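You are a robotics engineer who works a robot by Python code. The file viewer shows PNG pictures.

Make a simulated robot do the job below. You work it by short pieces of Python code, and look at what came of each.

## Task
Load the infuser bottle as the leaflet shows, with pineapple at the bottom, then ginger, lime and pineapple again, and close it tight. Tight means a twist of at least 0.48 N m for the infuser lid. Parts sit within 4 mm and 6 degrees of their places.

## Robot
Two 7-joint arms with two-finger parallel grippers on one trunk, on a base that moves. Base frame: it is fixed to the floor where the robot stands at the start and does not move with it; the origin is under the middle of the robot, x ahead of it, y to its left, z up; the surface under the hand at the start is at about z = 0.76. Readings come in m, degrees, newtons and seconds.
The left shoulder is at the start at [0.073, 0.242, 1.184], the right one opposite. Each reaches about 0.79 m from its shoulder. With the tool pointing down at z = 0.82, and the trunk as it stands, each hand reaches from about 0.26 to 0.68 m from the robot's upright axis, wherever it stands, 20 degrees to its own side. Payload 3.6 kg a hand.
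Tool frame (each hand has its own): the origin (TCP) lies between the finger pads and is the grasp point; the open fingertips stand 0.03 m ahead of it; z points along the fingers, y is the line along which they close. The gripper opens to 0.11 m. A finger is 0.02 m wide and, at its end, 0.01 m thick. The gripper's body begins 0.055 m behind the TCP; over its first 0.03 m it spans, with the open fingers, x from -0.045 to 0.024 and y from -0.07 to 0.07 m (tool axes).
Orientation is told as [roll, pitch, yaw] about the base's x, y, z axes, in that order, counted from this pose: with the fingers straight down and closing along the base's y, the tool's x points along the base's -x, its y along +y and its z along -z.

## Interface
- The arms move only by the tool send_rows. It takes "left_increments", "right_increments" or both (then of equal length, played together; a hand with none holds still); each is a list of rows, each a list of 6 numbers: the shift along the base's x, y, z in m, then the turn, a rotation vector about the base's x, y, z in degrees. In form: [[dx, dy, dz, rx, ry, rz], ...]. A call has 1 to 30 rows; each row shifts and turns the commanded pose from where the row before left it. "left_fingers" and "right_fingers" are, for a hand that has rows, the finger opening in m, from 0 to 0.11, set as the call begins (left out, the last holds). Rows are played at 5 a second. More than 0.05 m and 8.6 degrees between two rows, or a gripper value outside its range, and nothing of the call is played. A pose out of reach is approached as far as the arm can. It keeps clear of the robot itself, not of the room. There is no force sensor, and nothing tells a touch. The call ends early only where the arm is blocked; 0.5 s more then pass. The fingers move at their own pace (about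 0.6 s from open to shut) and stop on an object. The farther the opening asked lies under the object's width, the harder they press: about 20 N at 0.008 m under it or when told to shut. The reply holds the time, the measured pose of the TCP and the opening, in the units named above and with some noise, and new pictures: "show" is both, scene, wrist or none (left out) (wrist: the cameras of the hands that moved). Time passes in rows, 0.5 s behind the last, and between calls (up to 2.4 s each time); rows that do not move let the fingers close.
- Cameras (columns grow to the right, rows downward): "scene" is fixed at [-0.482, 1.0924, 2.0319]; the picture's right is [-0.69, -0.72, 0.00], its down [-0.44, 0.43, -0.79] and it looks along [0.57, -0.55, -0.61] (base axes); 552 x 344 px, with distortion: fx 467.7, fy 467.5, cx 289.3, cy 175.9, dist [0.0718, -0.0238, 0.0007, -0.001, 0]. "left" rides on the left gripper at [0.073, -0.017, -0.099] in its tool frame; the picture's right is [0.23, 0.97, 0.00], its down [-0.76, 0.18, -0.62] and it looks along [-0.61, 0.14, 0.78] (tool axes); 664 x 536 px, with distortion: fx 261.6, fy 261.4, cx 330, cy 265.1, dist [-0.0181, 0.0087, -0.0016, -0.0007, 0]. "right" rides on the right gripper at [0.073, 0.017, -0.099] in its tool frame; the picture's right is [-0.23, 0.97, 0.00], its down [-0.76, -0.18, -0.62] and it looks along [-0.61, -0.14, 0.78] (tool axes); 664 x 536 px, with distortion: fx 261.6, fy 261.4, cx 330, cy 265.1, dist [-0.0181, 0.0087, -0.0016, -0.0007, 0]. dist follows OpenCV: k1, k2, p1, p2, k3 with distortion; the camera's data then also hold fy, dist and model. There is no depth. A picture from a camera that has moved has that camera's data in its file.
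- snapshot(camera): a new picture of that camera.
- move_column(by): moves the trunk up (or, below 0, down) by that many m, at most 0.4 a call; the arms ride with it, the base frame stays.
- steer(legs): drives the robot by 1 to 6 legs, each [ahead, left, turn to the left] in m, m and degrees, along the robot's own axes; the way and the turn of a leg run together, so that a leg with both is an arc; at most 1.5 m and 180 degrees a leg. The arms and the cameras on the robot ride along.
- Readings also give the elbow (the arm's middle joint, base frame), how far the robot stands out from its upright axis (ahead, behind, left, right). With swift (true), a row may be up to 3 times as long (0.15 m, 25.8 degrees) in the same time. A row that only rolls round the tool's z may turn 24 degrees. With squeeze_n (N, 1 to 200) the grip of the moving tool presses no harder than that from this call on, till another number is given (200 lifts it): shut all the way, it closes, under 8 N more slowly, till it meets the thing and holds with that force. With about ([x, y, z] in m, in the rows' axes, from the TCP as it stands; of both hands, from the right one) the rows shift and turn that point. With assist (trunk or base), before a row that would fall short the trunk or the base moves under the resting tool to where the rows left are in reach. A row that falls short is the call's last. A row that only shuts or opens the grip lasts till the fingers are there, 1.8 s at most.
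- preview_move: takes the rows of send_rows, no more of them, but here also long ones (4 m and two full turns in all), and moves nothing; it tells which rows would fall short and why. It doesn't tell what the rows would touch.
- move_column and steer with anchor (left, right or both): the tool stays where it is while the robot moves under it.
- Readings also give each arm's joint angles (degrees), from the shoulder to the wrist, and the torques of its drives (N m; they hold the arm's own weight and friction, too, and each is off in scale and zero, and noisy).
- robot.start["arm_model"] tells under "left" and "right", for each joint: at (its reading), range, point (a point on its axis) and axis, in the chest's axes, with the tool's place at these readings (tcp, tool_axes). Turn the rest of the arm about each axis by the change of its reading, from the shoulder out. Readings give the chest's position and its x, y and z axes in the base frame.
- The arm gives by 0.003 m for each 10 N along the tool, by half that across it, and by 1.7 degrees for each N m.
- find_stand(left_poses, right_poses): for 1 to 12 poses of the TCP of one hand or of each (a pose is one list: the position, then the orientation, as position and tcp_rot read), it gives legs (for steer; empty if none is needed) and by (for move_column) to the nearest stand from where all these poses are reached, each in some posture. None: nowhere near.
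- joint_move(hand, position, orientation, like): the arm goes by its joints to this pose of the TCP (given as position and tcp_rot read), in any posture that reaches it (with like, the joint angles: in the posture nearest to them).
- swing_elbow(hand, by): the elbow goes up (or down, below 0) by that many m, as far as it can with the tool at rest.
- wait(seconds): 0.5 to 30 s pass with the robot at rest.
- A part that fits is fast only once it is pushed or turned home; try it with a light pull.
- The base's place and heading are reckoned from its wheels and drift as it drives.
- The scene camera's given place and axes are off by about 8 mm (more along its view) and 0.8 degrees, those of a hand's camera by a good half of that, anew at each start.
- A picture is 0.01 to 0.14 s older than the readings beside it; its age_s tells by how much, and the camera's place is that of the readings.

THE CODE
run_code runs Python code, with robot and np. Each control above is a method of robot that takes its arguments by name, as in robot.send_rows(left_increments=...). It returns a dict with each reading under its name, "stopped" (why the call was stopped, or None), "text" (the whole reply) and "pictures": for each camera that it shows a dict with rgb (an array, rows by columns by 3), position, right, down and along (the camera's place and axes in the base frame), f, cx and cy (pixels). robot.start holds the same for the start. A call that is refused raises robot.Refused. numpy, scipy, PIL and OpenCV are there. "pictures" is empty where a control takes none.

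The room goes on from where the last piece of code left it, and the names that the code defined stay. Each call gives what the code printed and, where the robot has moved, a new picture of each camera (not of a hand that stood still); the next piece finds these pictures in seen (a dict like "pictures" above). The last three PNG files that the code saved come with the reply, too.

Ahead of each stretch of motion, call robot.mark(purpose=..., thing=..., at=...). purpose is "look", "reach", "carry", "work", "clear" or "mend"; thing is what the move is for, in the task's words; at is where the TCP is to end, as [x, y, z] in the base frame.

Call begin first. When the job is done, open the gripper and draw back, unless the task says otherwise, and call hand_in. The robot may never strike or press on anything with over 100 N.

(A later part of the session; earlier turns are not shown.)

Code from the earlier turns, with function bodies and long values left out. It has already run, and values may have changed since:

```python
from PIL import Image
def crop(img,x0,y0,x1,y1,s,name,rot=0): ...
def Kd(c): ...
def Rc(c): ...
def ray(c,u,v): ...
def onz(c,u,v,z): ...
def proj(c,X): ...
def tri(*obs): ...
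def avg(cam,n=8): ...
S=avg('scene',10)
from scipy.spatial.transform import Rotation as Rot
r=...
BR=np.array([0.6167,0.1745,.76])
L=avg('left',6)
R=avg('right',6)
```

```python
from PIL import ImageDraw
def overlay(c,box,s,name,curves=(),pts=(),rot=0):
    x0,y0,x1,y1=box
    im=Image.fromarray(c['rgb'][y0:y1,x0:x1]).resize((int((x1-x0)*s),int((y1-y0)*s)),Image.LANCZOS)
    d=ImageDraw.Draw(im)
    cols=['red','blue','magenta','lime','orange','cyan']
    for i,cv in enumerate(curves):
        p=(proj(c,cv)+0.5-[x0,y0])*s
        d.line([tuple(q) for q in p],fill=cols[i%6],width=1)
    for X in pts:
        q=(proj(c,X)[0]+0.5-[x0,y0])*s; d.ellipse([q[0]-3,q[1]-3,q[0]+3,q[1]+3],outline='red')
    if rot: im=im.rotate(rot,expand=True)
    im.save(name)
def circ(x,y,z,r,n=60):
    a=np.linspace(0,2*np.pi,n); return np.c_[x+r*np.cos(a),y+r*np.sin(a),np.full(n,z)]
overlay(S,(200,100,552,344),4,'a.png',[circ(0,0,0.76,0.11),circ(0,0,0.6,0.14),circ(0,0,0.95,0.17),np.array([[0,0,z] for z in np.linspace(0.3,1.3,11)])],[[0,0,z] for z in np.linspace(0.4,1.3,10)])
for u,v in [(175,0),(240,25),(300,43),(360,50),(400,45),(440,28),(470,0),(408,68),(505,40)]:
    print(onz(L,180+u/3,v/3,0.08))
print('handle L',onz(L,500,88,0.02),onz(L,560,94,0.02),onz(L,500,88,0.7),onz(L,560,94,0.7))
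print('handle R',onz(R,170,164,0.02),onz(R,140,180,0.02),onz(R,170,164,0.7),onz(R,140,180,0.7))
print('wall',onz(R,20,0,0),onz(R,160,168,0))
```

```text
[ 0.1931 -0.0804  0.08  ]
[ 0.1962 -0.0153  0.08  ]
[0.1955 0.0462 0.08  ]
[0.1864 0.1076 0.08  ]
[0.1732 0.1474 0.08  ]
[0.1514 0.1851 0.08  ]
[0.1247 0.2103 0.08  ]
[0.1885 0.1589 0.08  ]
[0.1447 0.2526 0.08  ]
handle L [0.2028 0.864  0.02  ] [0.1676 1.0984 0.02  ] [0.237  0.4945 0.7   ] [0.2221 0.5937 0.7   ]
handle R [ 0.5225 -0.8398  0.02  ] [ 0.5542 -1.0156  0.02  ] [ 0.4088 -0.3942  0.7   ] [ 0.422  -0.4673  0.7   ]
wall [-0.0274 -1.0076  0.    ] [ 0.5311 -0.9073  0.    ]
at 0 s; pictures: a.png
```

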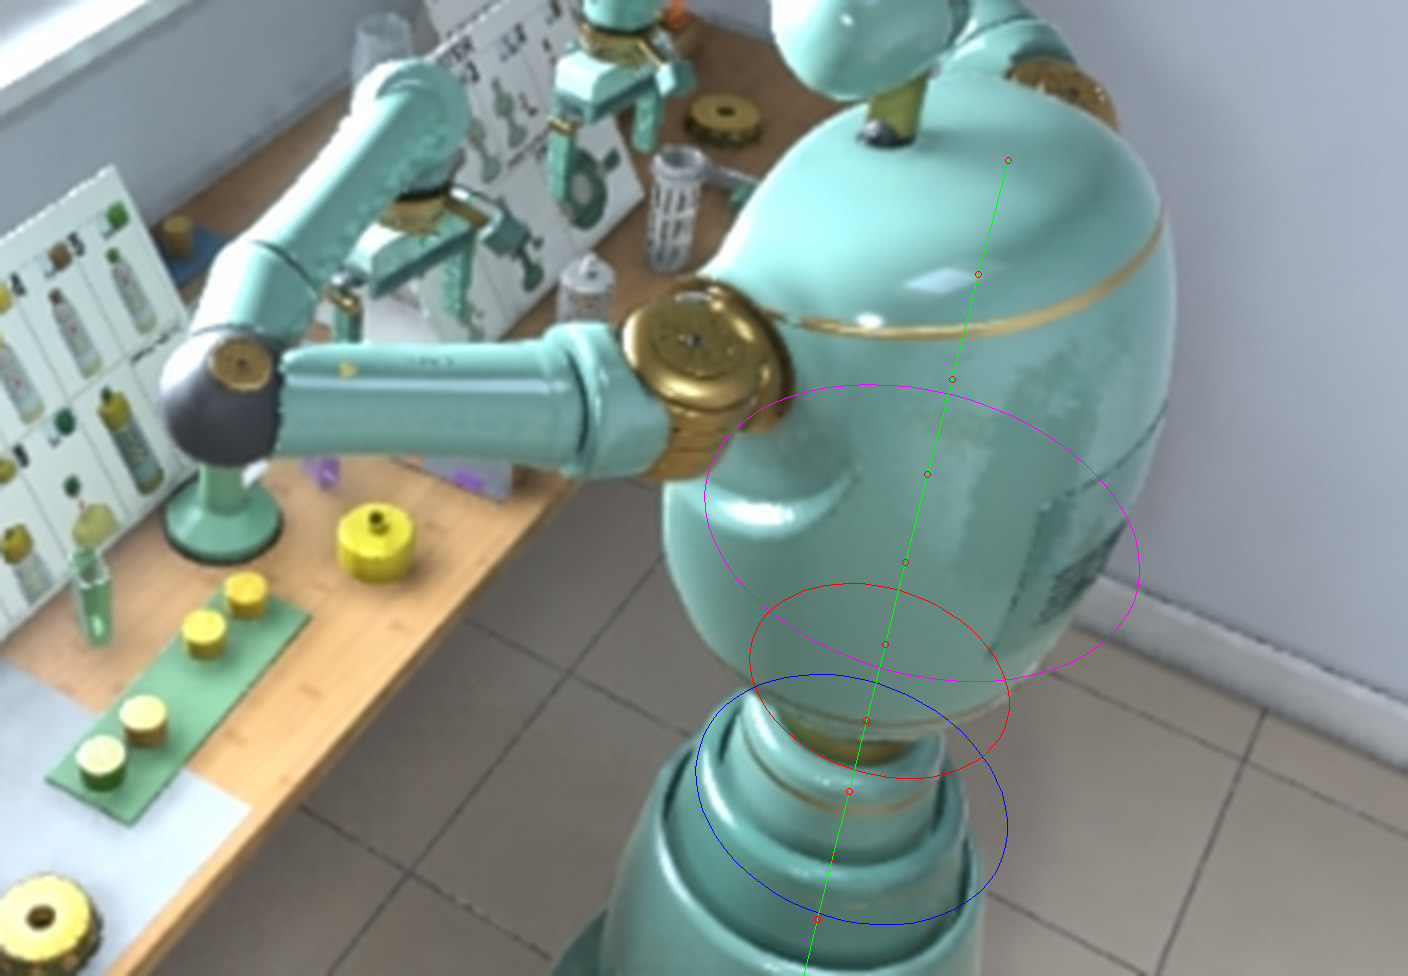

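```python
TH=np.radians(11.0)
def nt(x,y): return np.array([x*np.cos(TH)+y*np.sin(TH),-x*np.sin(TH)+y*np.cos(TH)])
def xy(n,t): return np.array([n*np.cos(TH)-t*np.sin(TH),n*np.sin(TH)+t*np.cos(TH)])
st=robot.start
def leg_to(x,y,h):
    x0,y0,h0=st['robot x, y, heading']; dh=h-h0; a=np.radians(h0+dh/2)
    d=np.array([x-x0,y-y0]); k=np.sinc(np.radians(dh/2)/np.pi)
    return [float((d[0]*np.cos(a)+d[1]*np.sin(a))/k),float((-d[0]*np.sin(a)+d[1]*np.cos(a))/k),float(dh)]
lg=leg_to(*xy(0.135,-0.17),22); print(lg)
robot.mark(purpose='reach',thing='infuser bottle',at=[0.87,-0.24,0.95])
st=robot.steer(legs=[lg]); print(st['text'])
S1=avg('scene',6);L1=avg('left',4);R1=avg('right',4)
crop(S1['rgb'],130,40,400,280,4.5,'a.png')
crop(R1['rgb'],0,0,664,420,2,'b.png',180)
crop(L1['rgb'],0,0,664,420,2,'c.png',180)
```

```text
[0.13454554557268186, -0.1694351873805785, 21.8]
clock: 2.4
left_position: [0.3813, 0.2091, 1.1007]
left_tcp_rot: [-0.1, 0.0, 22.7]
left_opening: 0.1102
left_joint angles: [112.7, 62.7, -81.1, 135.5, 153.7, -124.5, 118.7]
left_joint torques: [10.25, -1.53, 5.22, -2.66, -0.11, 0.15, -0.07]
left_elbow: [0.1898, 0.4165, 1.2258]
right_position: [0.5708, -0.0719, 1.0842]
right_tcp_rot: [-0.1, 0.2, 22.8]
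right_opening: 0.1101
right_joint angles: [120.5, 30.4, -97.4, 115.1, -103.5, 103.5, -129.6]
right_joint torques: [14.5, 0.46, 6.28, -0.85, 0.14, -0.16, -0.09]
right_elbow: [0.6201, -0.3564, 1.2885]
trunk travel left (down, up): [-0.3, 0.463]
robot x, y, heading: [0.1687, -0.1436, 22.6]
stands out: [0.46, 0.321, 0.57, 0.436]
chest position: [0.2141, -0.1202, 1.1865]
chest axes: [[0.9129, 0.3807, -0.1474], [-0.385, 0.9229, -0.0005], [0.1358, 0.0572, 0.9891]]
at 2 s; pictures: scene, right, left, a.png, b.png, c.png
```

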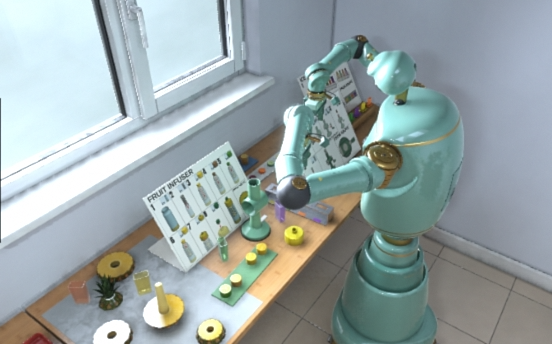

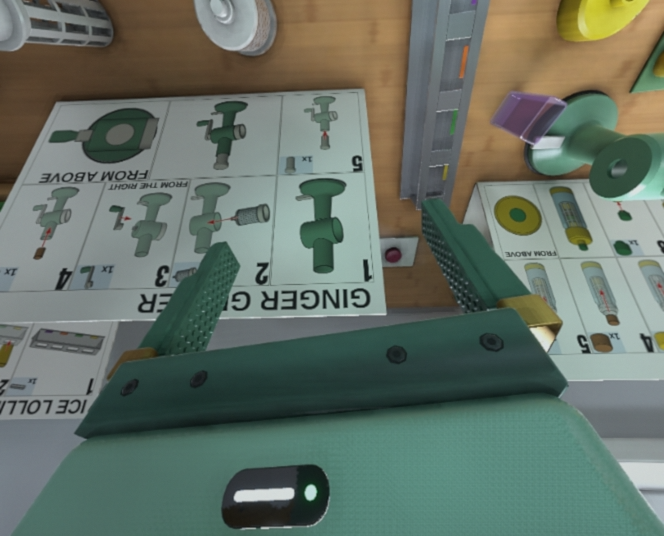

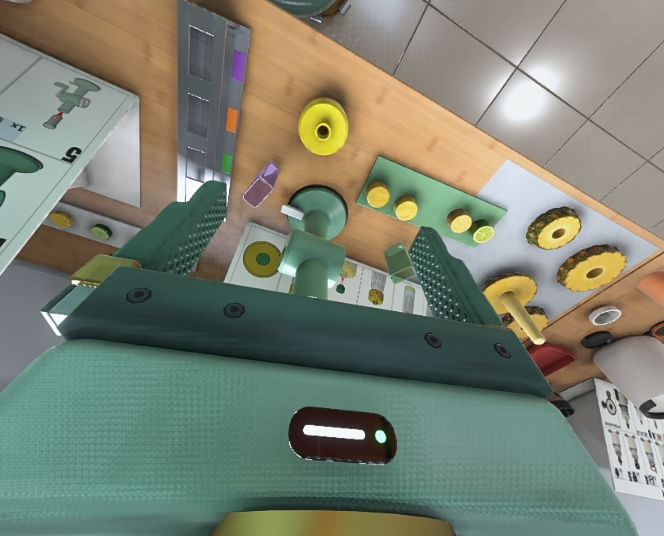

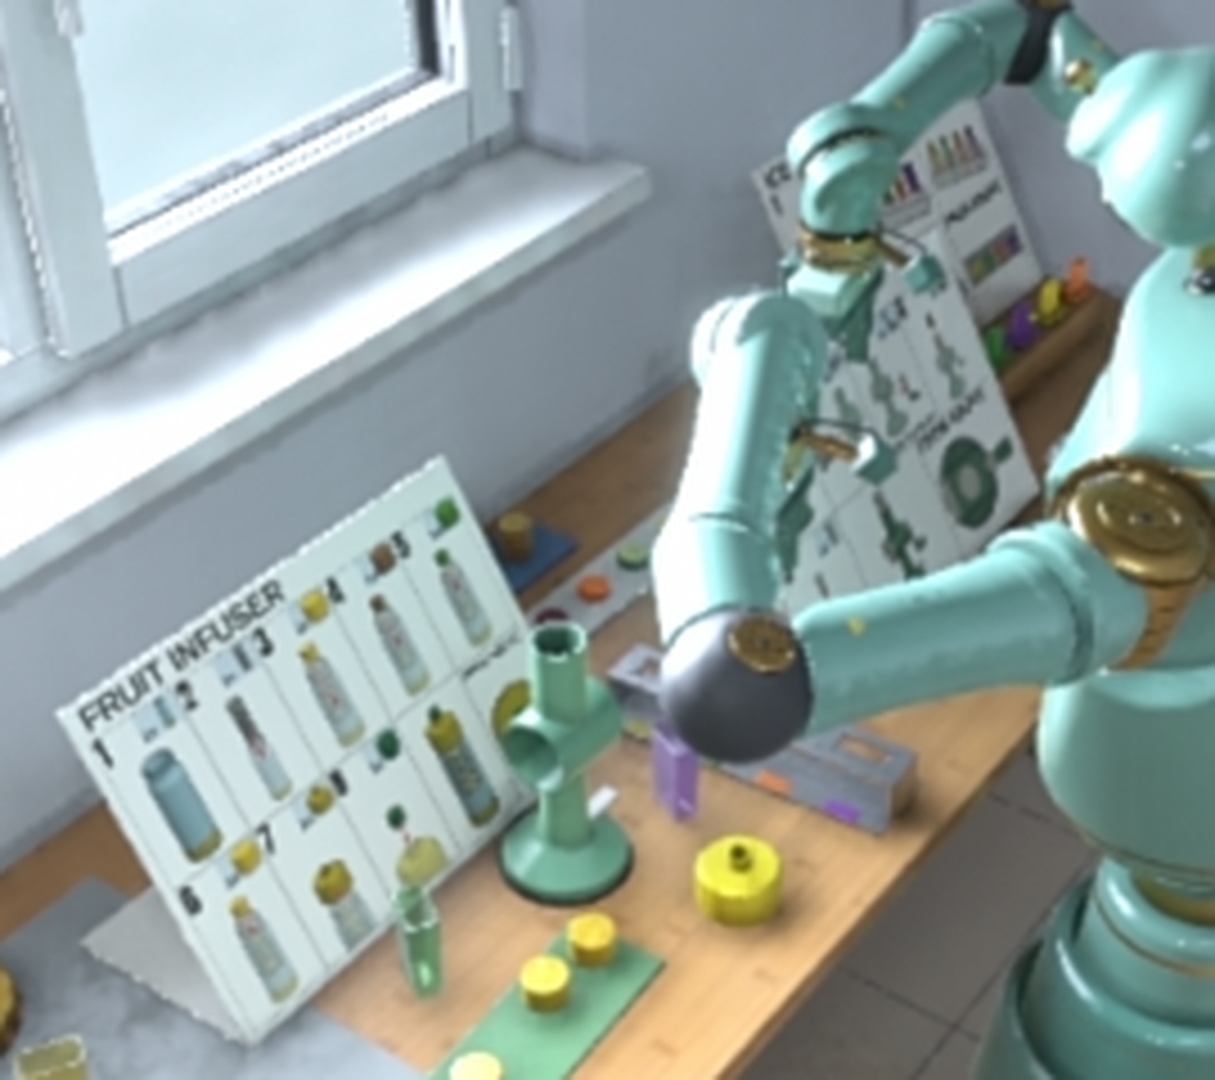

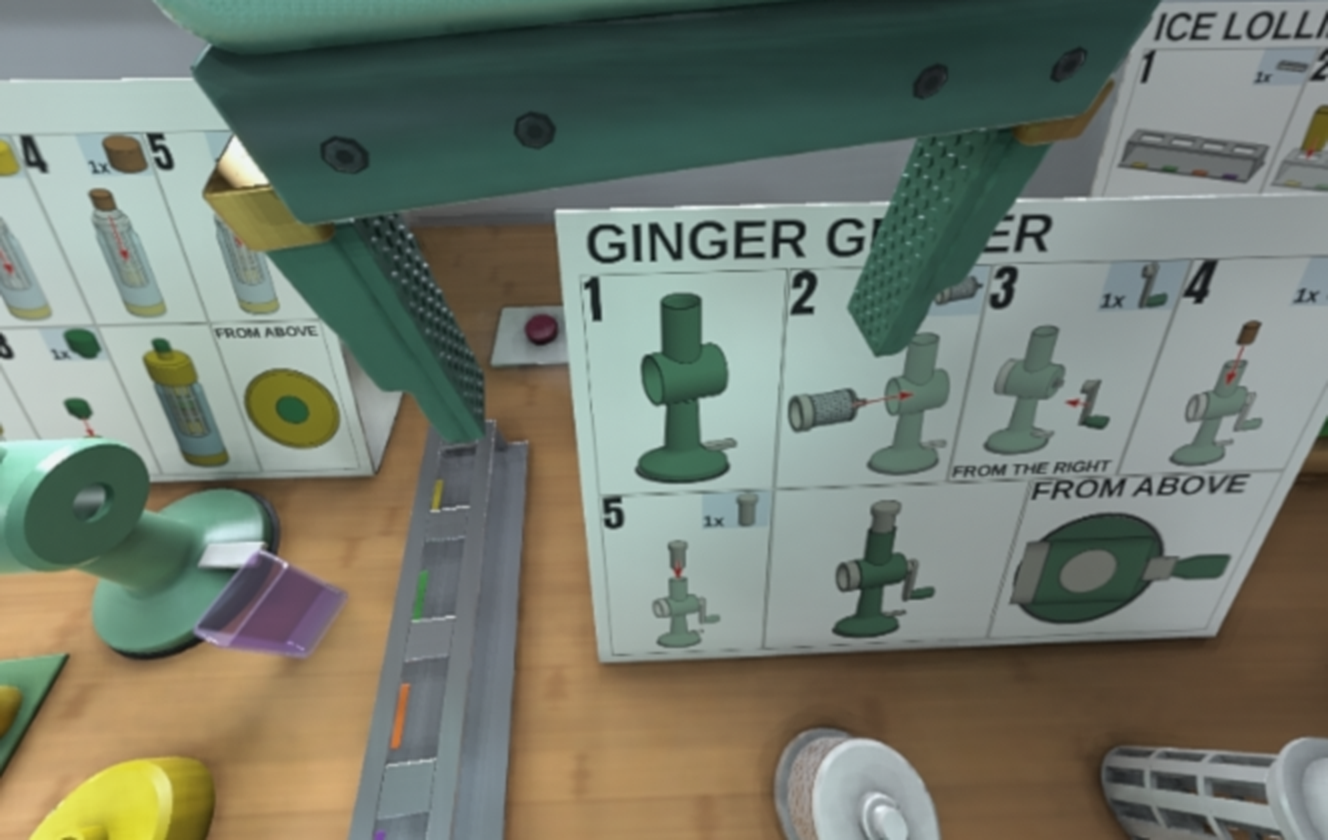

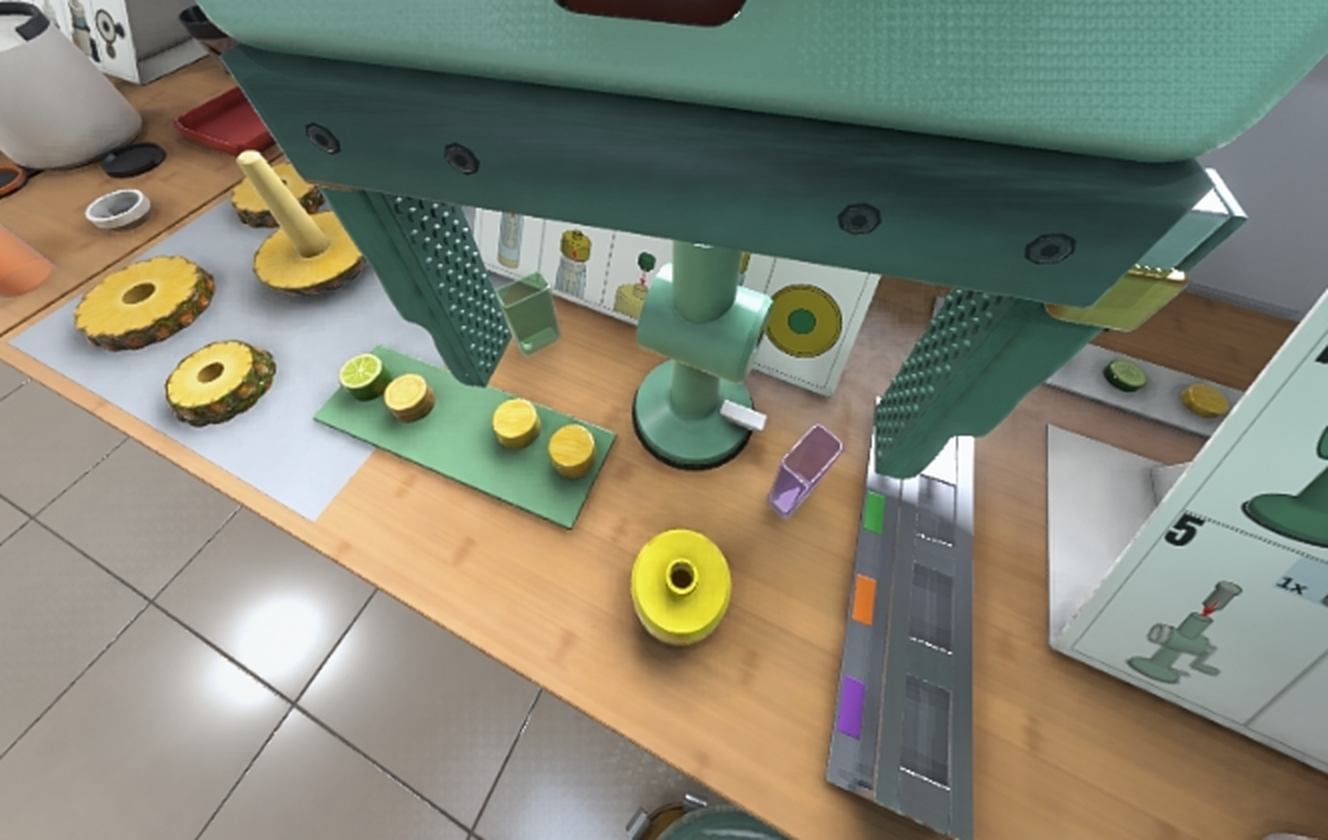

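```python
from scipy.spatial.transform import Slerp
from scipy.interpolate import CubicSpline, PchipInterpolator
R0=Rot.from_matrix(np.diag([-1.,1,-1]))
def rpy(r,p,y): return Rot.from_euler('xyz',[r,p,y],degrees=True)
def pose(h,s=None):
    s=s or st; return np.array(s[h+'_position'],float), rpy(*s[h+'_tcp_rot'])
CMD={h:pose(h) for h in ('left','right')}
def path_rows(h,wps,step=0.04,rstep=7.5,n=None,ease=True,smooth=True):
    """wps: list of (pos, Rot or None). Smooth path from the commanded pose."""
    p0,r0=CMD[h]; ps=[p0];rs=[r0]
    for p,r in wps: ps.append(np.array(p,float)); rs.append(r if r is not None else rs[-1])
    ps=np.array(ps)
    seg=[max(np.linalg.norm(ps[i+1]-ps[i])/step,np.degrees((rs[i+1]*rs[i].inv()).magnitude())/rstep,1e-3) for i in range(len(ps)-1)]
    s=np.r_[0,np.cumsum(seg)]
    fp=PchipInterpolator(s,ps) if (smooth and len(ps)>2) else (lambda q: np.array([np.interp(q,s,ps[:,k]) for k in range(3)]).T)
    fr=Slerp(s,Rot.concatenate(rs))
    N=n or max(1,int(np.ceil(s[-1]+(1 if ease and s[-1]>1 else 0))))
    while True:
        w=np.ones(N)
        if ease and N>=3: w[0]=0.55;w[-1]=0.45
        q=np.clip(np.r_[0,np.cumsum(w)]/w.sum()*s[-1],0,s[-1])
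        Pp=fp(q);Rr=fr(q)
        rows=[list(Pp[i+1]-Pp[i])+list((Rr[i+1]*Rr[i].inv()).as_rotvec(degrees=True)) for i in range(N)]
        A=np.array(rows)
        if np.linalg.norm(A[:,:3],axis=1).max()<=0.0495 and np.linalg.norm(A[:,3:],axis=1).max()<=8.55: break
        N+=1
    return [[float(x) for x in r] for r in rows]
def apply(h,rows):
    p,r=CMD[h]
    for w in rows: p=p+np.array(w[:3]); r=Rot.from_rotvec(w[3:],degrees=True)*r
    CMD[h]=(p,r)
def brief(s,hs=('left','right')):
    print('t',s['clock'],'stopped:',s['stopped'])
    for h in hs:
        print(h,s[h+'_position'],s[h+'_tcp_rot'],'open',s[h+'_opening'],'| cmd',CMD[h][0],CMD[h][1].as_euler('xyz',degrees=True).round(1))
        print('   q',s[h+'_joint angles'],'tau',s[h+'_joint torques'],'elbow',s[h+'_elbow'])
def send(left=None,right=None,lf=None,rf=None,**kw):
    global st
    a={}
    n=max(len(left or []),len(right or []))
    if left is not None: left=left+[[0.]*6]*(n-len(left)); a['left_increments']=left
    if right is not None: right=right+[[0.]*6]*(n-len(right)); a['right_increments']=right
    if lf is not None: a['left_fingers']=lf
    if rf is not None: a['right_fingers']=rf
    st=robot.send_rows(**a,**kw)
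    if left is not None: apply('left',left)
    if right is not None: apply('right',right)
    if st['stopped'] or 'short' in st['text']: print('!!!',st['text'])
    brief(st,[h for h,v in (('left',left),('right',right)) if v is not None])
    return st
def prev(left=None,right=None):
    a={}
    n=max(len(left or []),len(right or []))
    if left is not None: a['left_increments']=left+[[0.]*6]*(n-len(left))
    if right is not None: a['right_increments']=right+[[0.]*6]*(n-len(right))
    t=robot.preview_move(**a)['text']; print(t); return t
rows=path_rows('right',[([0.64,-0.12,1.14],rpy(0,0,19)),([0.77,-0.20,1.16],rpy(0,0,15))])
prev(right=rows+[[0.1,-0.04,-0.1,0,0,0],[0,0,-0.12,0,0,0]])
send(right=rows)
R2=avg('right',6)
crop(R2['rgb'],0,0,664,420,2.2,'b.png',180)
```

```text
right hand would fall short: row 8, 9, 10 (row 8: joint 7 at its end (1 is at the shoulder); short by 0.008 m and 0.0 degrees; another posture of the arm reaches the last pose; with assist the robot looks for a place from which the rows are in reach)
!!! clock: 4.6
left_position: [0.3818, 0.2089, 1.1006]
left_tcp_rot: [-0.1, 0.0, 22.7]
left_opening: 0.1102
left_joint angles: [112.7, 62.7, -81.1, 135.5, 153.8, -124.5, 118.8]
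left_joint torques: [10.87, -1.8, 5.11, -2.83, -0.05, 0.1, -0.05]
left_elbow: [0.1877, 0.4154, 1.23]
right_position: [0.7629, -0.1972, 1.1613]
right_tcp_rot: [0.3, -0.4, 14.5]
right_opening: 0.1101
right_joint angles: [143.5, 37.6, -130.6, 83.2, -87.5, 103.7, -172.6]
right_joint torques: [15.15, -4.06, 5.72, -2.46, 0.1, -0.12, -0.13]
right_elbow: [0.5743, -0.4206, 1.3545]
right hand out of reach, approached as far as the arm can: row 8 (row 8: joint 7 at its end (1 is at the shoulder); short by 0.008 m and 0.0 degrees)
right joints allow a turn about the tool's z of: [340.0, 0.0]
trunk travel left (down, up): [-0.3, 0.463]
robot x, y, heading: [0.1685, -0.1435, 22.6]
stands out: [0.577, 0.321, 0.57, 0.493]
chest position: [0.2145, -0.1202, 1.1863]
chest axes: [[0.913, 0.3801, -0.148], [-0.3844, 0.9232, -0.0002], [0.1365, 0.0571, 0.989]]
t 4.6 stopped: None
right [0.7629, -0.1972, 1.1613] [0.3, -0.4, 14.5] open 0.1101 | cmd [ 0.77 -0.2   1.16] [ 0.  0. 15.]
   q [143.5, 37.6, -130.6, 83.2, -87.5, 103.7, -172.6] tau [15.15, -4.06, 5.72, -2.46, 0.1, -0.12, -0.13] elbow [0.5743, -0.4206, 1.3545]
at 5 s; pictures: scene, right, b.png
```

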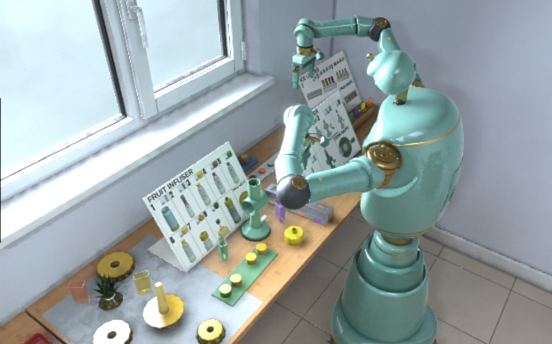

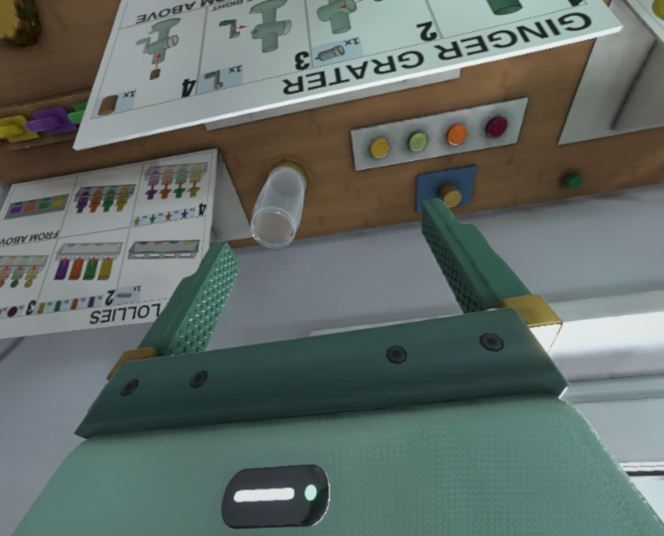

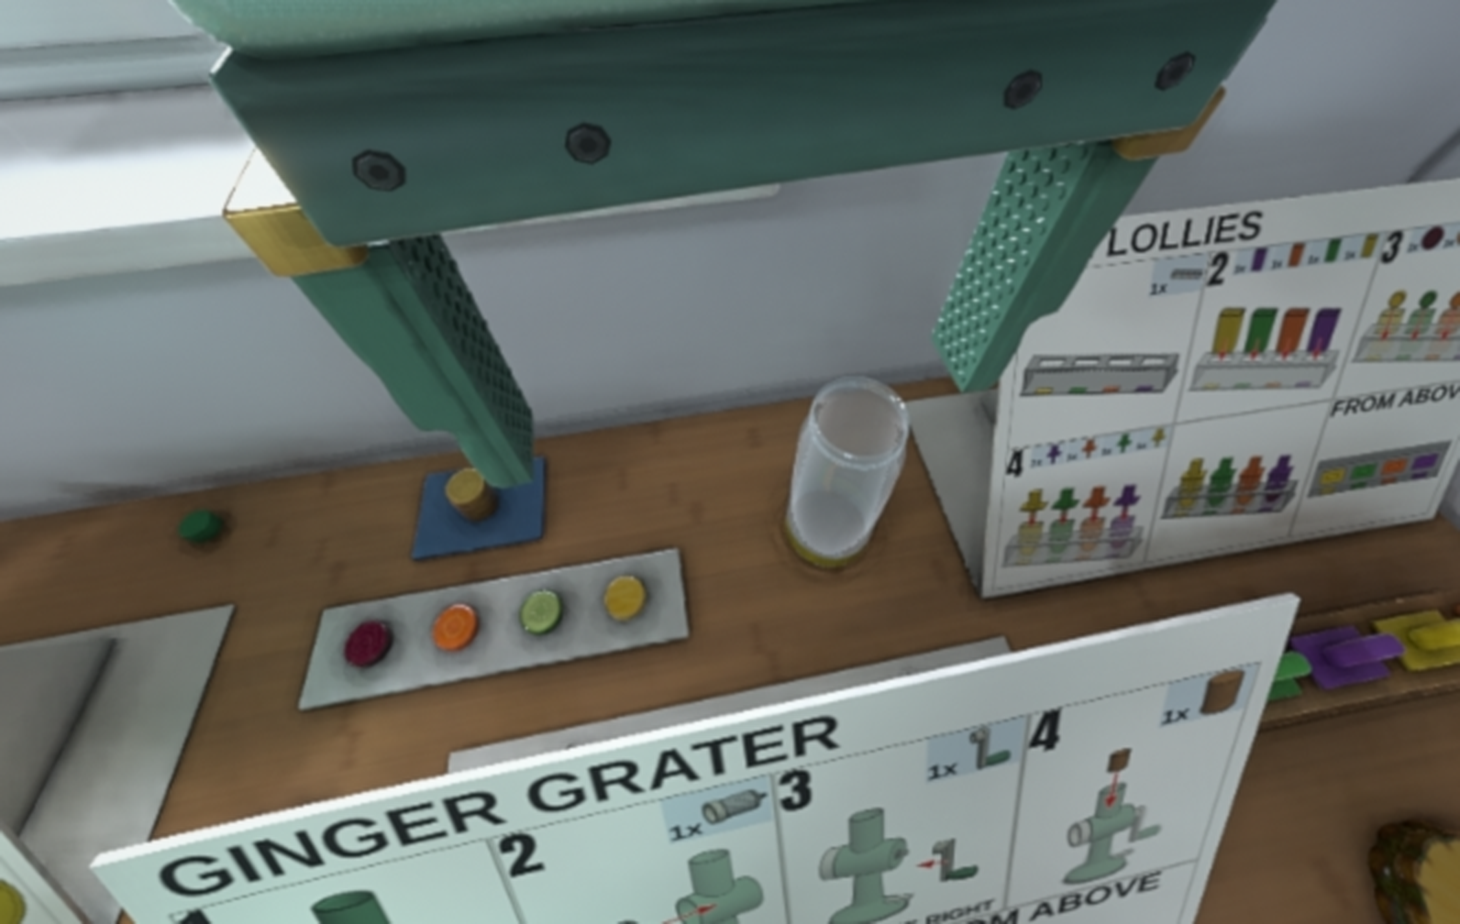

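```python
CMD['right']=pose('right')
crop(R2['rgb'],235,145,325,265,9,'a.png',180)
crop(R2['rgb'],540,150,610,210,10,'b.png',180)
def show(n,p): print(n,p,'nt',nt(*p[:2]))
show('cap',onz(R2,572,180,0.77))
show('bottle base',onz(R2,287.5,184,0.76))
for z in (0.92,0.94,0.96): show('bottle top',onz(R2,273,228,z))
print(tri((R2,273,228),(S,295.5,107)))
show('back edge',onz(R2,664,183,.76));show('back edge',onz(R2,300,237,.76))
show('inf foot corner',onz(R2,558,145,.76))
show('gr foot',onz(R2,459,78,.76));show('gr foot',onz(R2,207,130,.76))
show('lolly leaf BL',onz(R2,217,149,.76))
X,e=tri((R2,621,29),(R1,385.5,315));show('gr top left',X);print(e)
X,e=tri((R2,74,150),(S,339,91));show('gr top right',X);print(e)
X,e=tri((R2,310,333),(S,274,78));show('sill corner',X);print(e)
X,e=tri((R2,450,196),(S,244.5,156));show('ginger on blue',X);print(e)
```

```text
cap [0.862  0.2717 0.77  ] nt [0.898  0.1022]
bottle base [ 0.8867 -0.2782  0.76  ] nt [ 0.8173 -0.4422]
bottle top [ 0.8913 -0.2807  0.92  ] nt [ 0.8214 -0.4456]
bottle top [ 0.8794 -0.276   0.94  ] nt [ 0.8105 -0.4388]
bottle top [ 0.8674 -0.2714  0.96  ] nt [ 0.7997 -0.4319]
(array([ 0.8928, -0.2756,  0.929 ]), [0.006879406466955684, 0.006879406466955752])
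back edge [0.8688 0.4674 0.76  ] nt [0.942  0.2931]
back edge [ 1.009  -0.2595  0.76  ] nt [ 0.9409 -0.4472]
inf foot corner [0.8026 0.2164 0.76  ] nt [0.8292 0.0593]
gr foot [0.7094 0.0033 0.76  ] nt [ 0.697  -0.1321]
gr foot [ 0.7932 -0.4102  0.76  ] nt [ 0.7003 -0.554 ]
lolly leaf BL [ 0.8242 -0.4005  0.76  ] nt [ 0.7326 -0.5504]
gr top left [ 0.6704 -0.0049  1.0248] nt [ 0.6571 -0.1327]
[0.0006101575226625395, 0.0006101575226624735]
gr top right [ 0.7595 -0.4204  1.0159] nt [ 0.6654 -0.5576]
[0.004153499576781015, 0.004153499576781087]
sill corner [ 0.9786 -0.2194  1.0579] nt [ 0.9188 -0.4021]
[0.011412167344638466, 0.011412167344638175]
ginger on blue [0.8987 0.0387 0.7942] nt [ 0.8895 -0.1335]
[0.009514482972522179, 0.009514482972522316]
at 5 s; pictures: a.png, b.png
```

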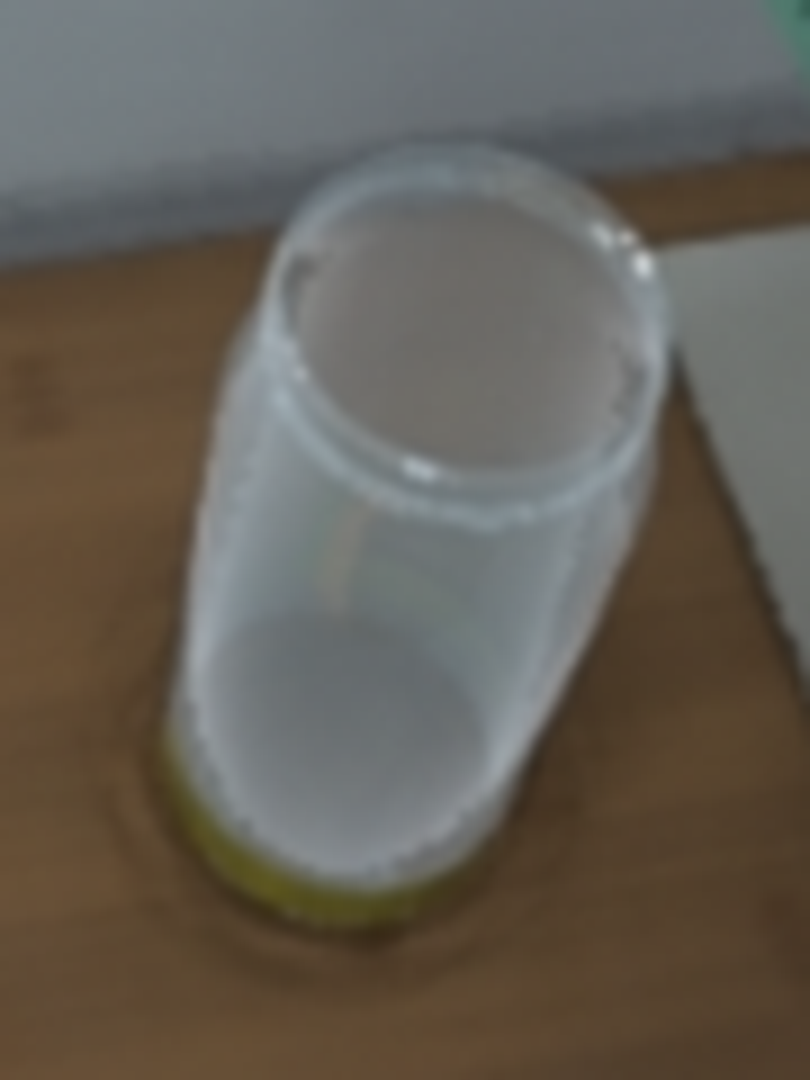

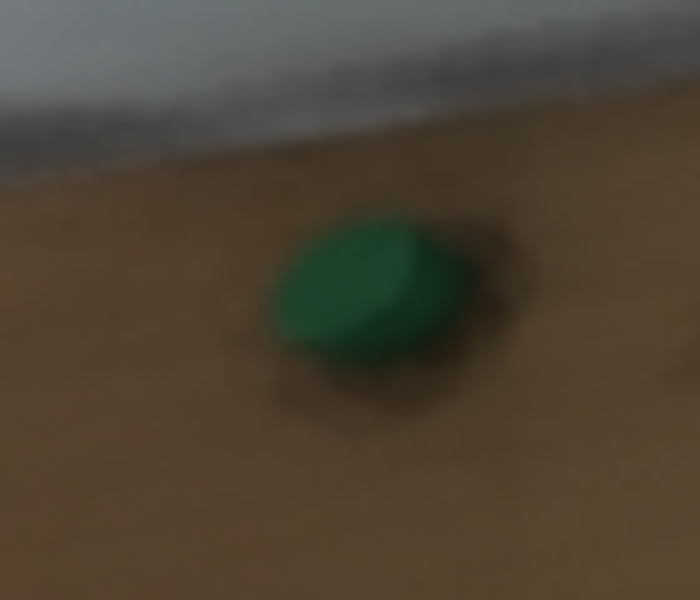

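```python
from scipy.optimize import least_squares
AM=robot.start['arm_model']
def rodr(a,t):
    K=np.array([[0,-a[2],a[1]],[a[2],0,-a[0]],[-a[1],a[0],0]]); return np.eye(3)+np.sin(t)*K+(1-np.cos(t))*K@K
MD={h:dict(at=np.array(m['at']),rng=np.array(m['range']),pt=np.array(m['point']),ax=np.array(m['axis'])/np.linalg.norm(m['axis'],axis=1)[:,None],tcp=np.array(m['tcp']),T=Rot.from_matrix(np.array(m['tool_axes']).T).as_matrix()) for h,m in AM.items()}
def chest(s=None):
    s=s or st; return np.array(s['chest position']),Rot.from_matrix(np.array(s['chest axes']).T).as_matrix()
def fk(h,q,ch=None):
    m=MD[h]; cp,cR=ch or chest(); Rm=cR.copy(); t=cp.copy(); pts=[]
    for i in range(7):
        pts.append(Rm@m['pt'][i]+t)
        Ri=rodr(m['ax'][i],np.radians(q[i]-m['at'][i]))
        t=t+Rm@(m['pt'][i]-Ri@m['pt'][i]); Rm=Rm@Ri
    return Rm@m['tcp']+t,Rm@m['T'],np.array(pts)
def ik(h,p,r,q0,ch=None,w=1e-4,elbow_z=None,lim=True):
    Rt=(r*R0).as_matrix(); m=MD[h]; q0=np.array(q0,float)
    lo,hi=(m['rng'][:,0],m['rng'][:,1]) if lim else (np.full(7,-400.),np.full(7,400.))
    def f(q):
        P_,R_,pts=fk(h,q,ch)
        e=[(P_-p)*10,Rot.from_matrix(R_@Rt.T).as_rotvec(),w*(q-q0)]
        if elbow_z is not None: e.append([0.3*(pts[3][2]-elbow_z)])
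        return np.concatenate(e)
    s=least_squares(f,np.clip(q0,lo+1e-3,hi-1e-3),bounds=(lo,hi),x_scale=30.)
    return s.x,np.linalg.norm(s.fun[:3])/10,np.degrees(np.linalg.norm(s.fun[3:6]))
for h in ('left','right'):
    p,Rm,pts=fk(h,st[h+'_joint angles']); print(p,(Rot.from_matrix(Rm)*R0.inv()).as_euler('xyz',degrees=True),pts[3],st[h+'_elbow'],pts[5],pts[1])
q=st['right_joint angles']
B=np.array([0.888,-0.279])
for yaw in (-40,-15,0,11,30,50):
  for pit in (0,-10):
    for z in (1.15,0.925):
        qq,e,er=ik('right',np.r_[B,z],rpy(0,pit,yaw),q,lim=False); print(yaw,pit,z,qq.round(0),round(e,4),round(er,1),fk('right',qq)[2][3])
```

```text
[0.381  0.2092 1.0999] [-0.0999  0.0326 22.7286] [0.1878 0.4164 1.2293] [0.1877, 0.4154, 1.23] [0.381  0.2095 1.2899] [0.1394 0.1102 1.1836]
[ 0.7625 -0.198   1.1626] [ 0.2705 -0.327  14.4623] [ 0.5741 -0.4196  1.3547] [0.5743, -0.4206, 1.3545] [ 0.7617 -0.1991  1.3526] [ 0.3252 -0.336   1.1837]
-40 0 1.15 [ 128.   29. -137.   38.  -88.  114. -156.] 0.0 0.0 [ 0.6129 -0.3621  1.305 ]
-40 0 0.925 [ 107.   36. -131.   49.  -83.   82. -135.] 0.0 0.0 [ 0.634  -0.3851  1.2047]
-40 -10 1.15 [ 133.   32. -137.   52.  -93.  104. -142.] 0.0 0.0 [ 0.6018 -0.3824  1.3235]
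-40 -10 0.925 [ 110.   37. -132.   60.  -94.   75. -120.] 0.0 0.0 [ 0.631  -0.3948  1.2187]
-15 0 1.15 [ 128.   29. -137.   38.  -88.  114. -181.] 0.0 0.0 [ 0.613  -0.3622  1.3049]
-15 0 0.925 [ 107.   36. -130.   49.  -84.   82. -160.] 0.0 0.0 [ 0.634  -0.3855  1.204 ]
-15 -10 1.15 [ 135.   36. -135.   56.  -92.   99. -163.] 0.0 0.0 [ 0.598  -0.4008  1.3235]
-15 -10 0.925 [ 111.   40. -131.   64.  -93.   70. -143.] 0.0 0.0 [ 0.6273 -0.4112  1.2199]
0 0 1.15 [ 128.   29. -137.   38.  -88.  114. -196.] 0.0 0.0 [ 0.613  -0.3623  1.3049]
0 0 0.925 [ 107.   36. -130.   49.  -84.   82. -175.] 0.0 0.0 [ 0.6339 -0.3858  1.2037]
0 -10 1.15 [ 135.   37. -134.   57.  -91.   98. -178.] 0.0 0.0 [ 0.5969 -0.4091  1.3216]
0 -10 0.925 [ 111.   42. -131.   65.  -92.   68. -158.] 0.0 0.0 [ 0.6253 -0.4191  1.219 ]
11 0 1.15 [ 128.   29. -137.   38.  -88.  114. -207.] 0.0 0.0 [ 0.613  -0.3623  1.3049]
11 0 0.925 [ 107.   36. -130.   49.  -84.   82. -186.] 0.0 0.0 [ 0.6339 -0.386   1.2034]
11 -10 1.15 [ 135.   38. -133.   57.  -90.   97. -189.] 0.0 0.0 [ 0.5967 -0.4136  1.3196]
11 -10 0.925 [ 111.   43. -130.   65.  -90.   67. -170.] 0.0 0.0 [ 0.6242 -0.4237  1.2174]
30 0 1.15 [ 128.   29. -137.   38.  -88.  114. -226.] 0.0 0.0 [ 0.613  -0.3624  1.3048]
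30 0 0.925 [ 107.   36. -129.   49.  -85.   82. -205.] 0.0 0.0 [ 0.6339 -0.3862  1.2031]
30 -10 1.15 [ 134.   39. -132.   56.  -88.   98. -210.] 0.0 0.0 [ 0.5977 -0.4173  1.3152]
30 -10 0.925 [ 110.   44. -128.   64.  -87.   67. -193.] 0.0 0.0 [ 0.6231 -0.4287  1.2132]
50 0 1.15 [ 128.   29. -137.   38.  -89.  114. -246.] 0.0 0.0 [ 0.613  -0.3624  1.3048]
50 0 0.925 [ 107.   36. -129.   49.  -85.   82. -225.] 0.0 0.0 [ 0.6339 -0.3865  1.2027]
50 -10 1.15 [ 132.   39. -131.   53.  -86.  100. -233.] 0.0 0.0 [ 0.6008 -0.4153  1.3101]
50 -10 0.925 [ 108.   44. -126.   61.  -84.   69. -218.] 0.0 0.0 [ 0.6235 -0.4291  1.2073]
at 5 s; pictures: none, as the robot has not moved
```

```python
def unc(box,s,x,y,rot=180):
    x0,y0,x1,y1=box
    if rot==180: return (x1-x/s-0.5,y1-y/s-0.5)
    return (x0+x/s-0.5,y0+y/s-0.5)
def fitcirc(c,px,z):
    Pp=np.array([onz(c,u,v,z)[:2] for u,v in px])
    s=least_squares(lambda a:np.linalg.norm(Pp-a[:2],axis=1)-a[2],np.r_[Pp.mean(0),0.03])
    return s.x,np.abs(s.fun).max()
box=(235,145,325,265)
top=[unc(box,9,*p) for p in [(268,290),(310,200),(380,155),(455,143),(540,163),(620,220),(668,300),(655,400),(590,465),(480,485),(370,450),(295,380)]]
for z in (0.92,0.93,0.94,0.95): print(z,fitcirc(R2,top,z))
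bot=[unc(box,9,*p) for p in [(165,760),(190,835),(260,900),(350,926),(430,908),(480,865)]]
print(fitcirc(R2,bot,0.76))
overlay(R2,box,9,'a.png',[circ(0.886,-0.278,0.76,0.036),circ(0.886,-0.278,0.93,0.03),circ(0.886,-0.278,0.90,0.036)],rot=180)
rows=path_rows('right',[([0.84,-0.255,1.11],rpy(0,0,-12)),([0.884,-0.277,1.01],rpy(0,0,-22))])
prev(right=rows+[[0,0,-0.12,0,0,0],[-0.01,0,0.1,0,0,0],[-0.06,0,0.2,0,0,-10],[-0.2,0,0.,0,0,0]])
```

```text
0.92 (array([ 0.8956, -0.2821,  0.0331]), np.float64(0.0005392951284465888))
0.93 (array([ 0.8895, -0.2798,  0.0321]), np.float64(0.0005234241704837814))
0.94 (array([ 0.8834, -0.2774,  0.0312]), np.float64(0.0005075532126177611))
0.95 (array([ 0.8773, -0.2751,  0.0302]), np.float64(0.0004916822546810959))
(array([ 0.881 , -0.2783,  0.0372]), np.float64(0.0002388445961129318))
every row is in reach
at 5 s; pictures: scene, a.png
```

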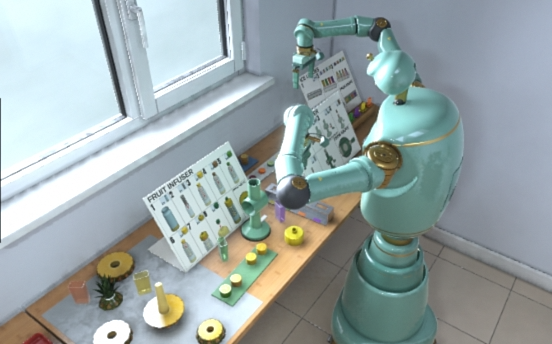

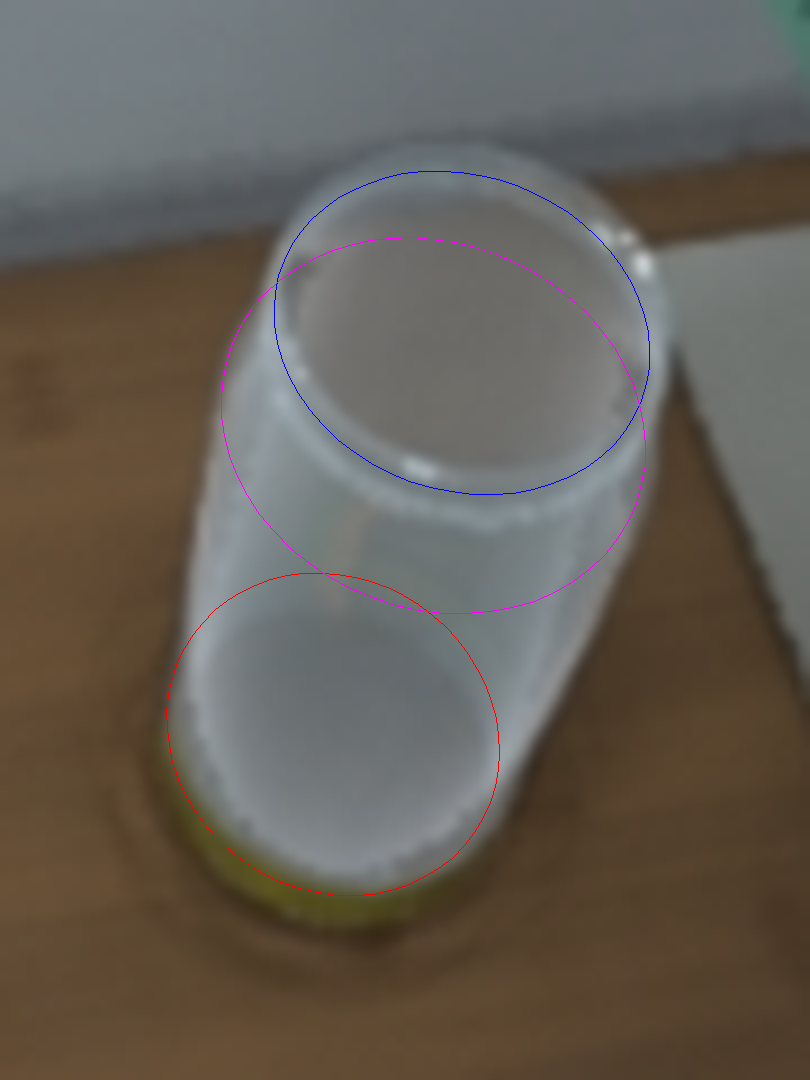

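```python
def go(left=None,right=None,lf=None,rf=None,**kw):
    t=prev(left,right)
    if 'every row is in reach' not in t: raise RuntimeError('not sent')
    return send(left,right,lf,rf,**kw)
robot.mark(purpose='reach',thing='infuser bottle',at=[0.881,-0.278,0.91])
go(right=path_rows('right',[([0.84,-0.255,1.11],rpy(0,0,-12)),([0.879,-0.277,1.015],rpy(0,0,-22))]))
R3=avg('right',6)
crop(R3['rgb'],0,0,664,420,2.2,'b.png',180)
overlay(R3,(200,80,400,280),5,'a.png',[circ(0.881,-0.278,0.76,0.037),circ(0.881,-0.277,0.943,0.031)],rot=180)
```

```text
every row is in reach
t 6.7 stopped: None
right [0.8797, -0.2776, 1.0134] [-0.2, 0.0, -21.9] open 0.1101 | cmd [ 0.879 -0.277  1.015] [  0.   0. -22.]
   q [116.9, 39.2, -126.6, 55.8, -92.3, 94.1, -154.4] tau [18.53, -1.98, 4.39, -1.51, 0.12, -0.2, -0.06] elbow [0.6246, -0.4087, 1.2476]
at 7 s; pictures: scene, right, b.png, a.png
```

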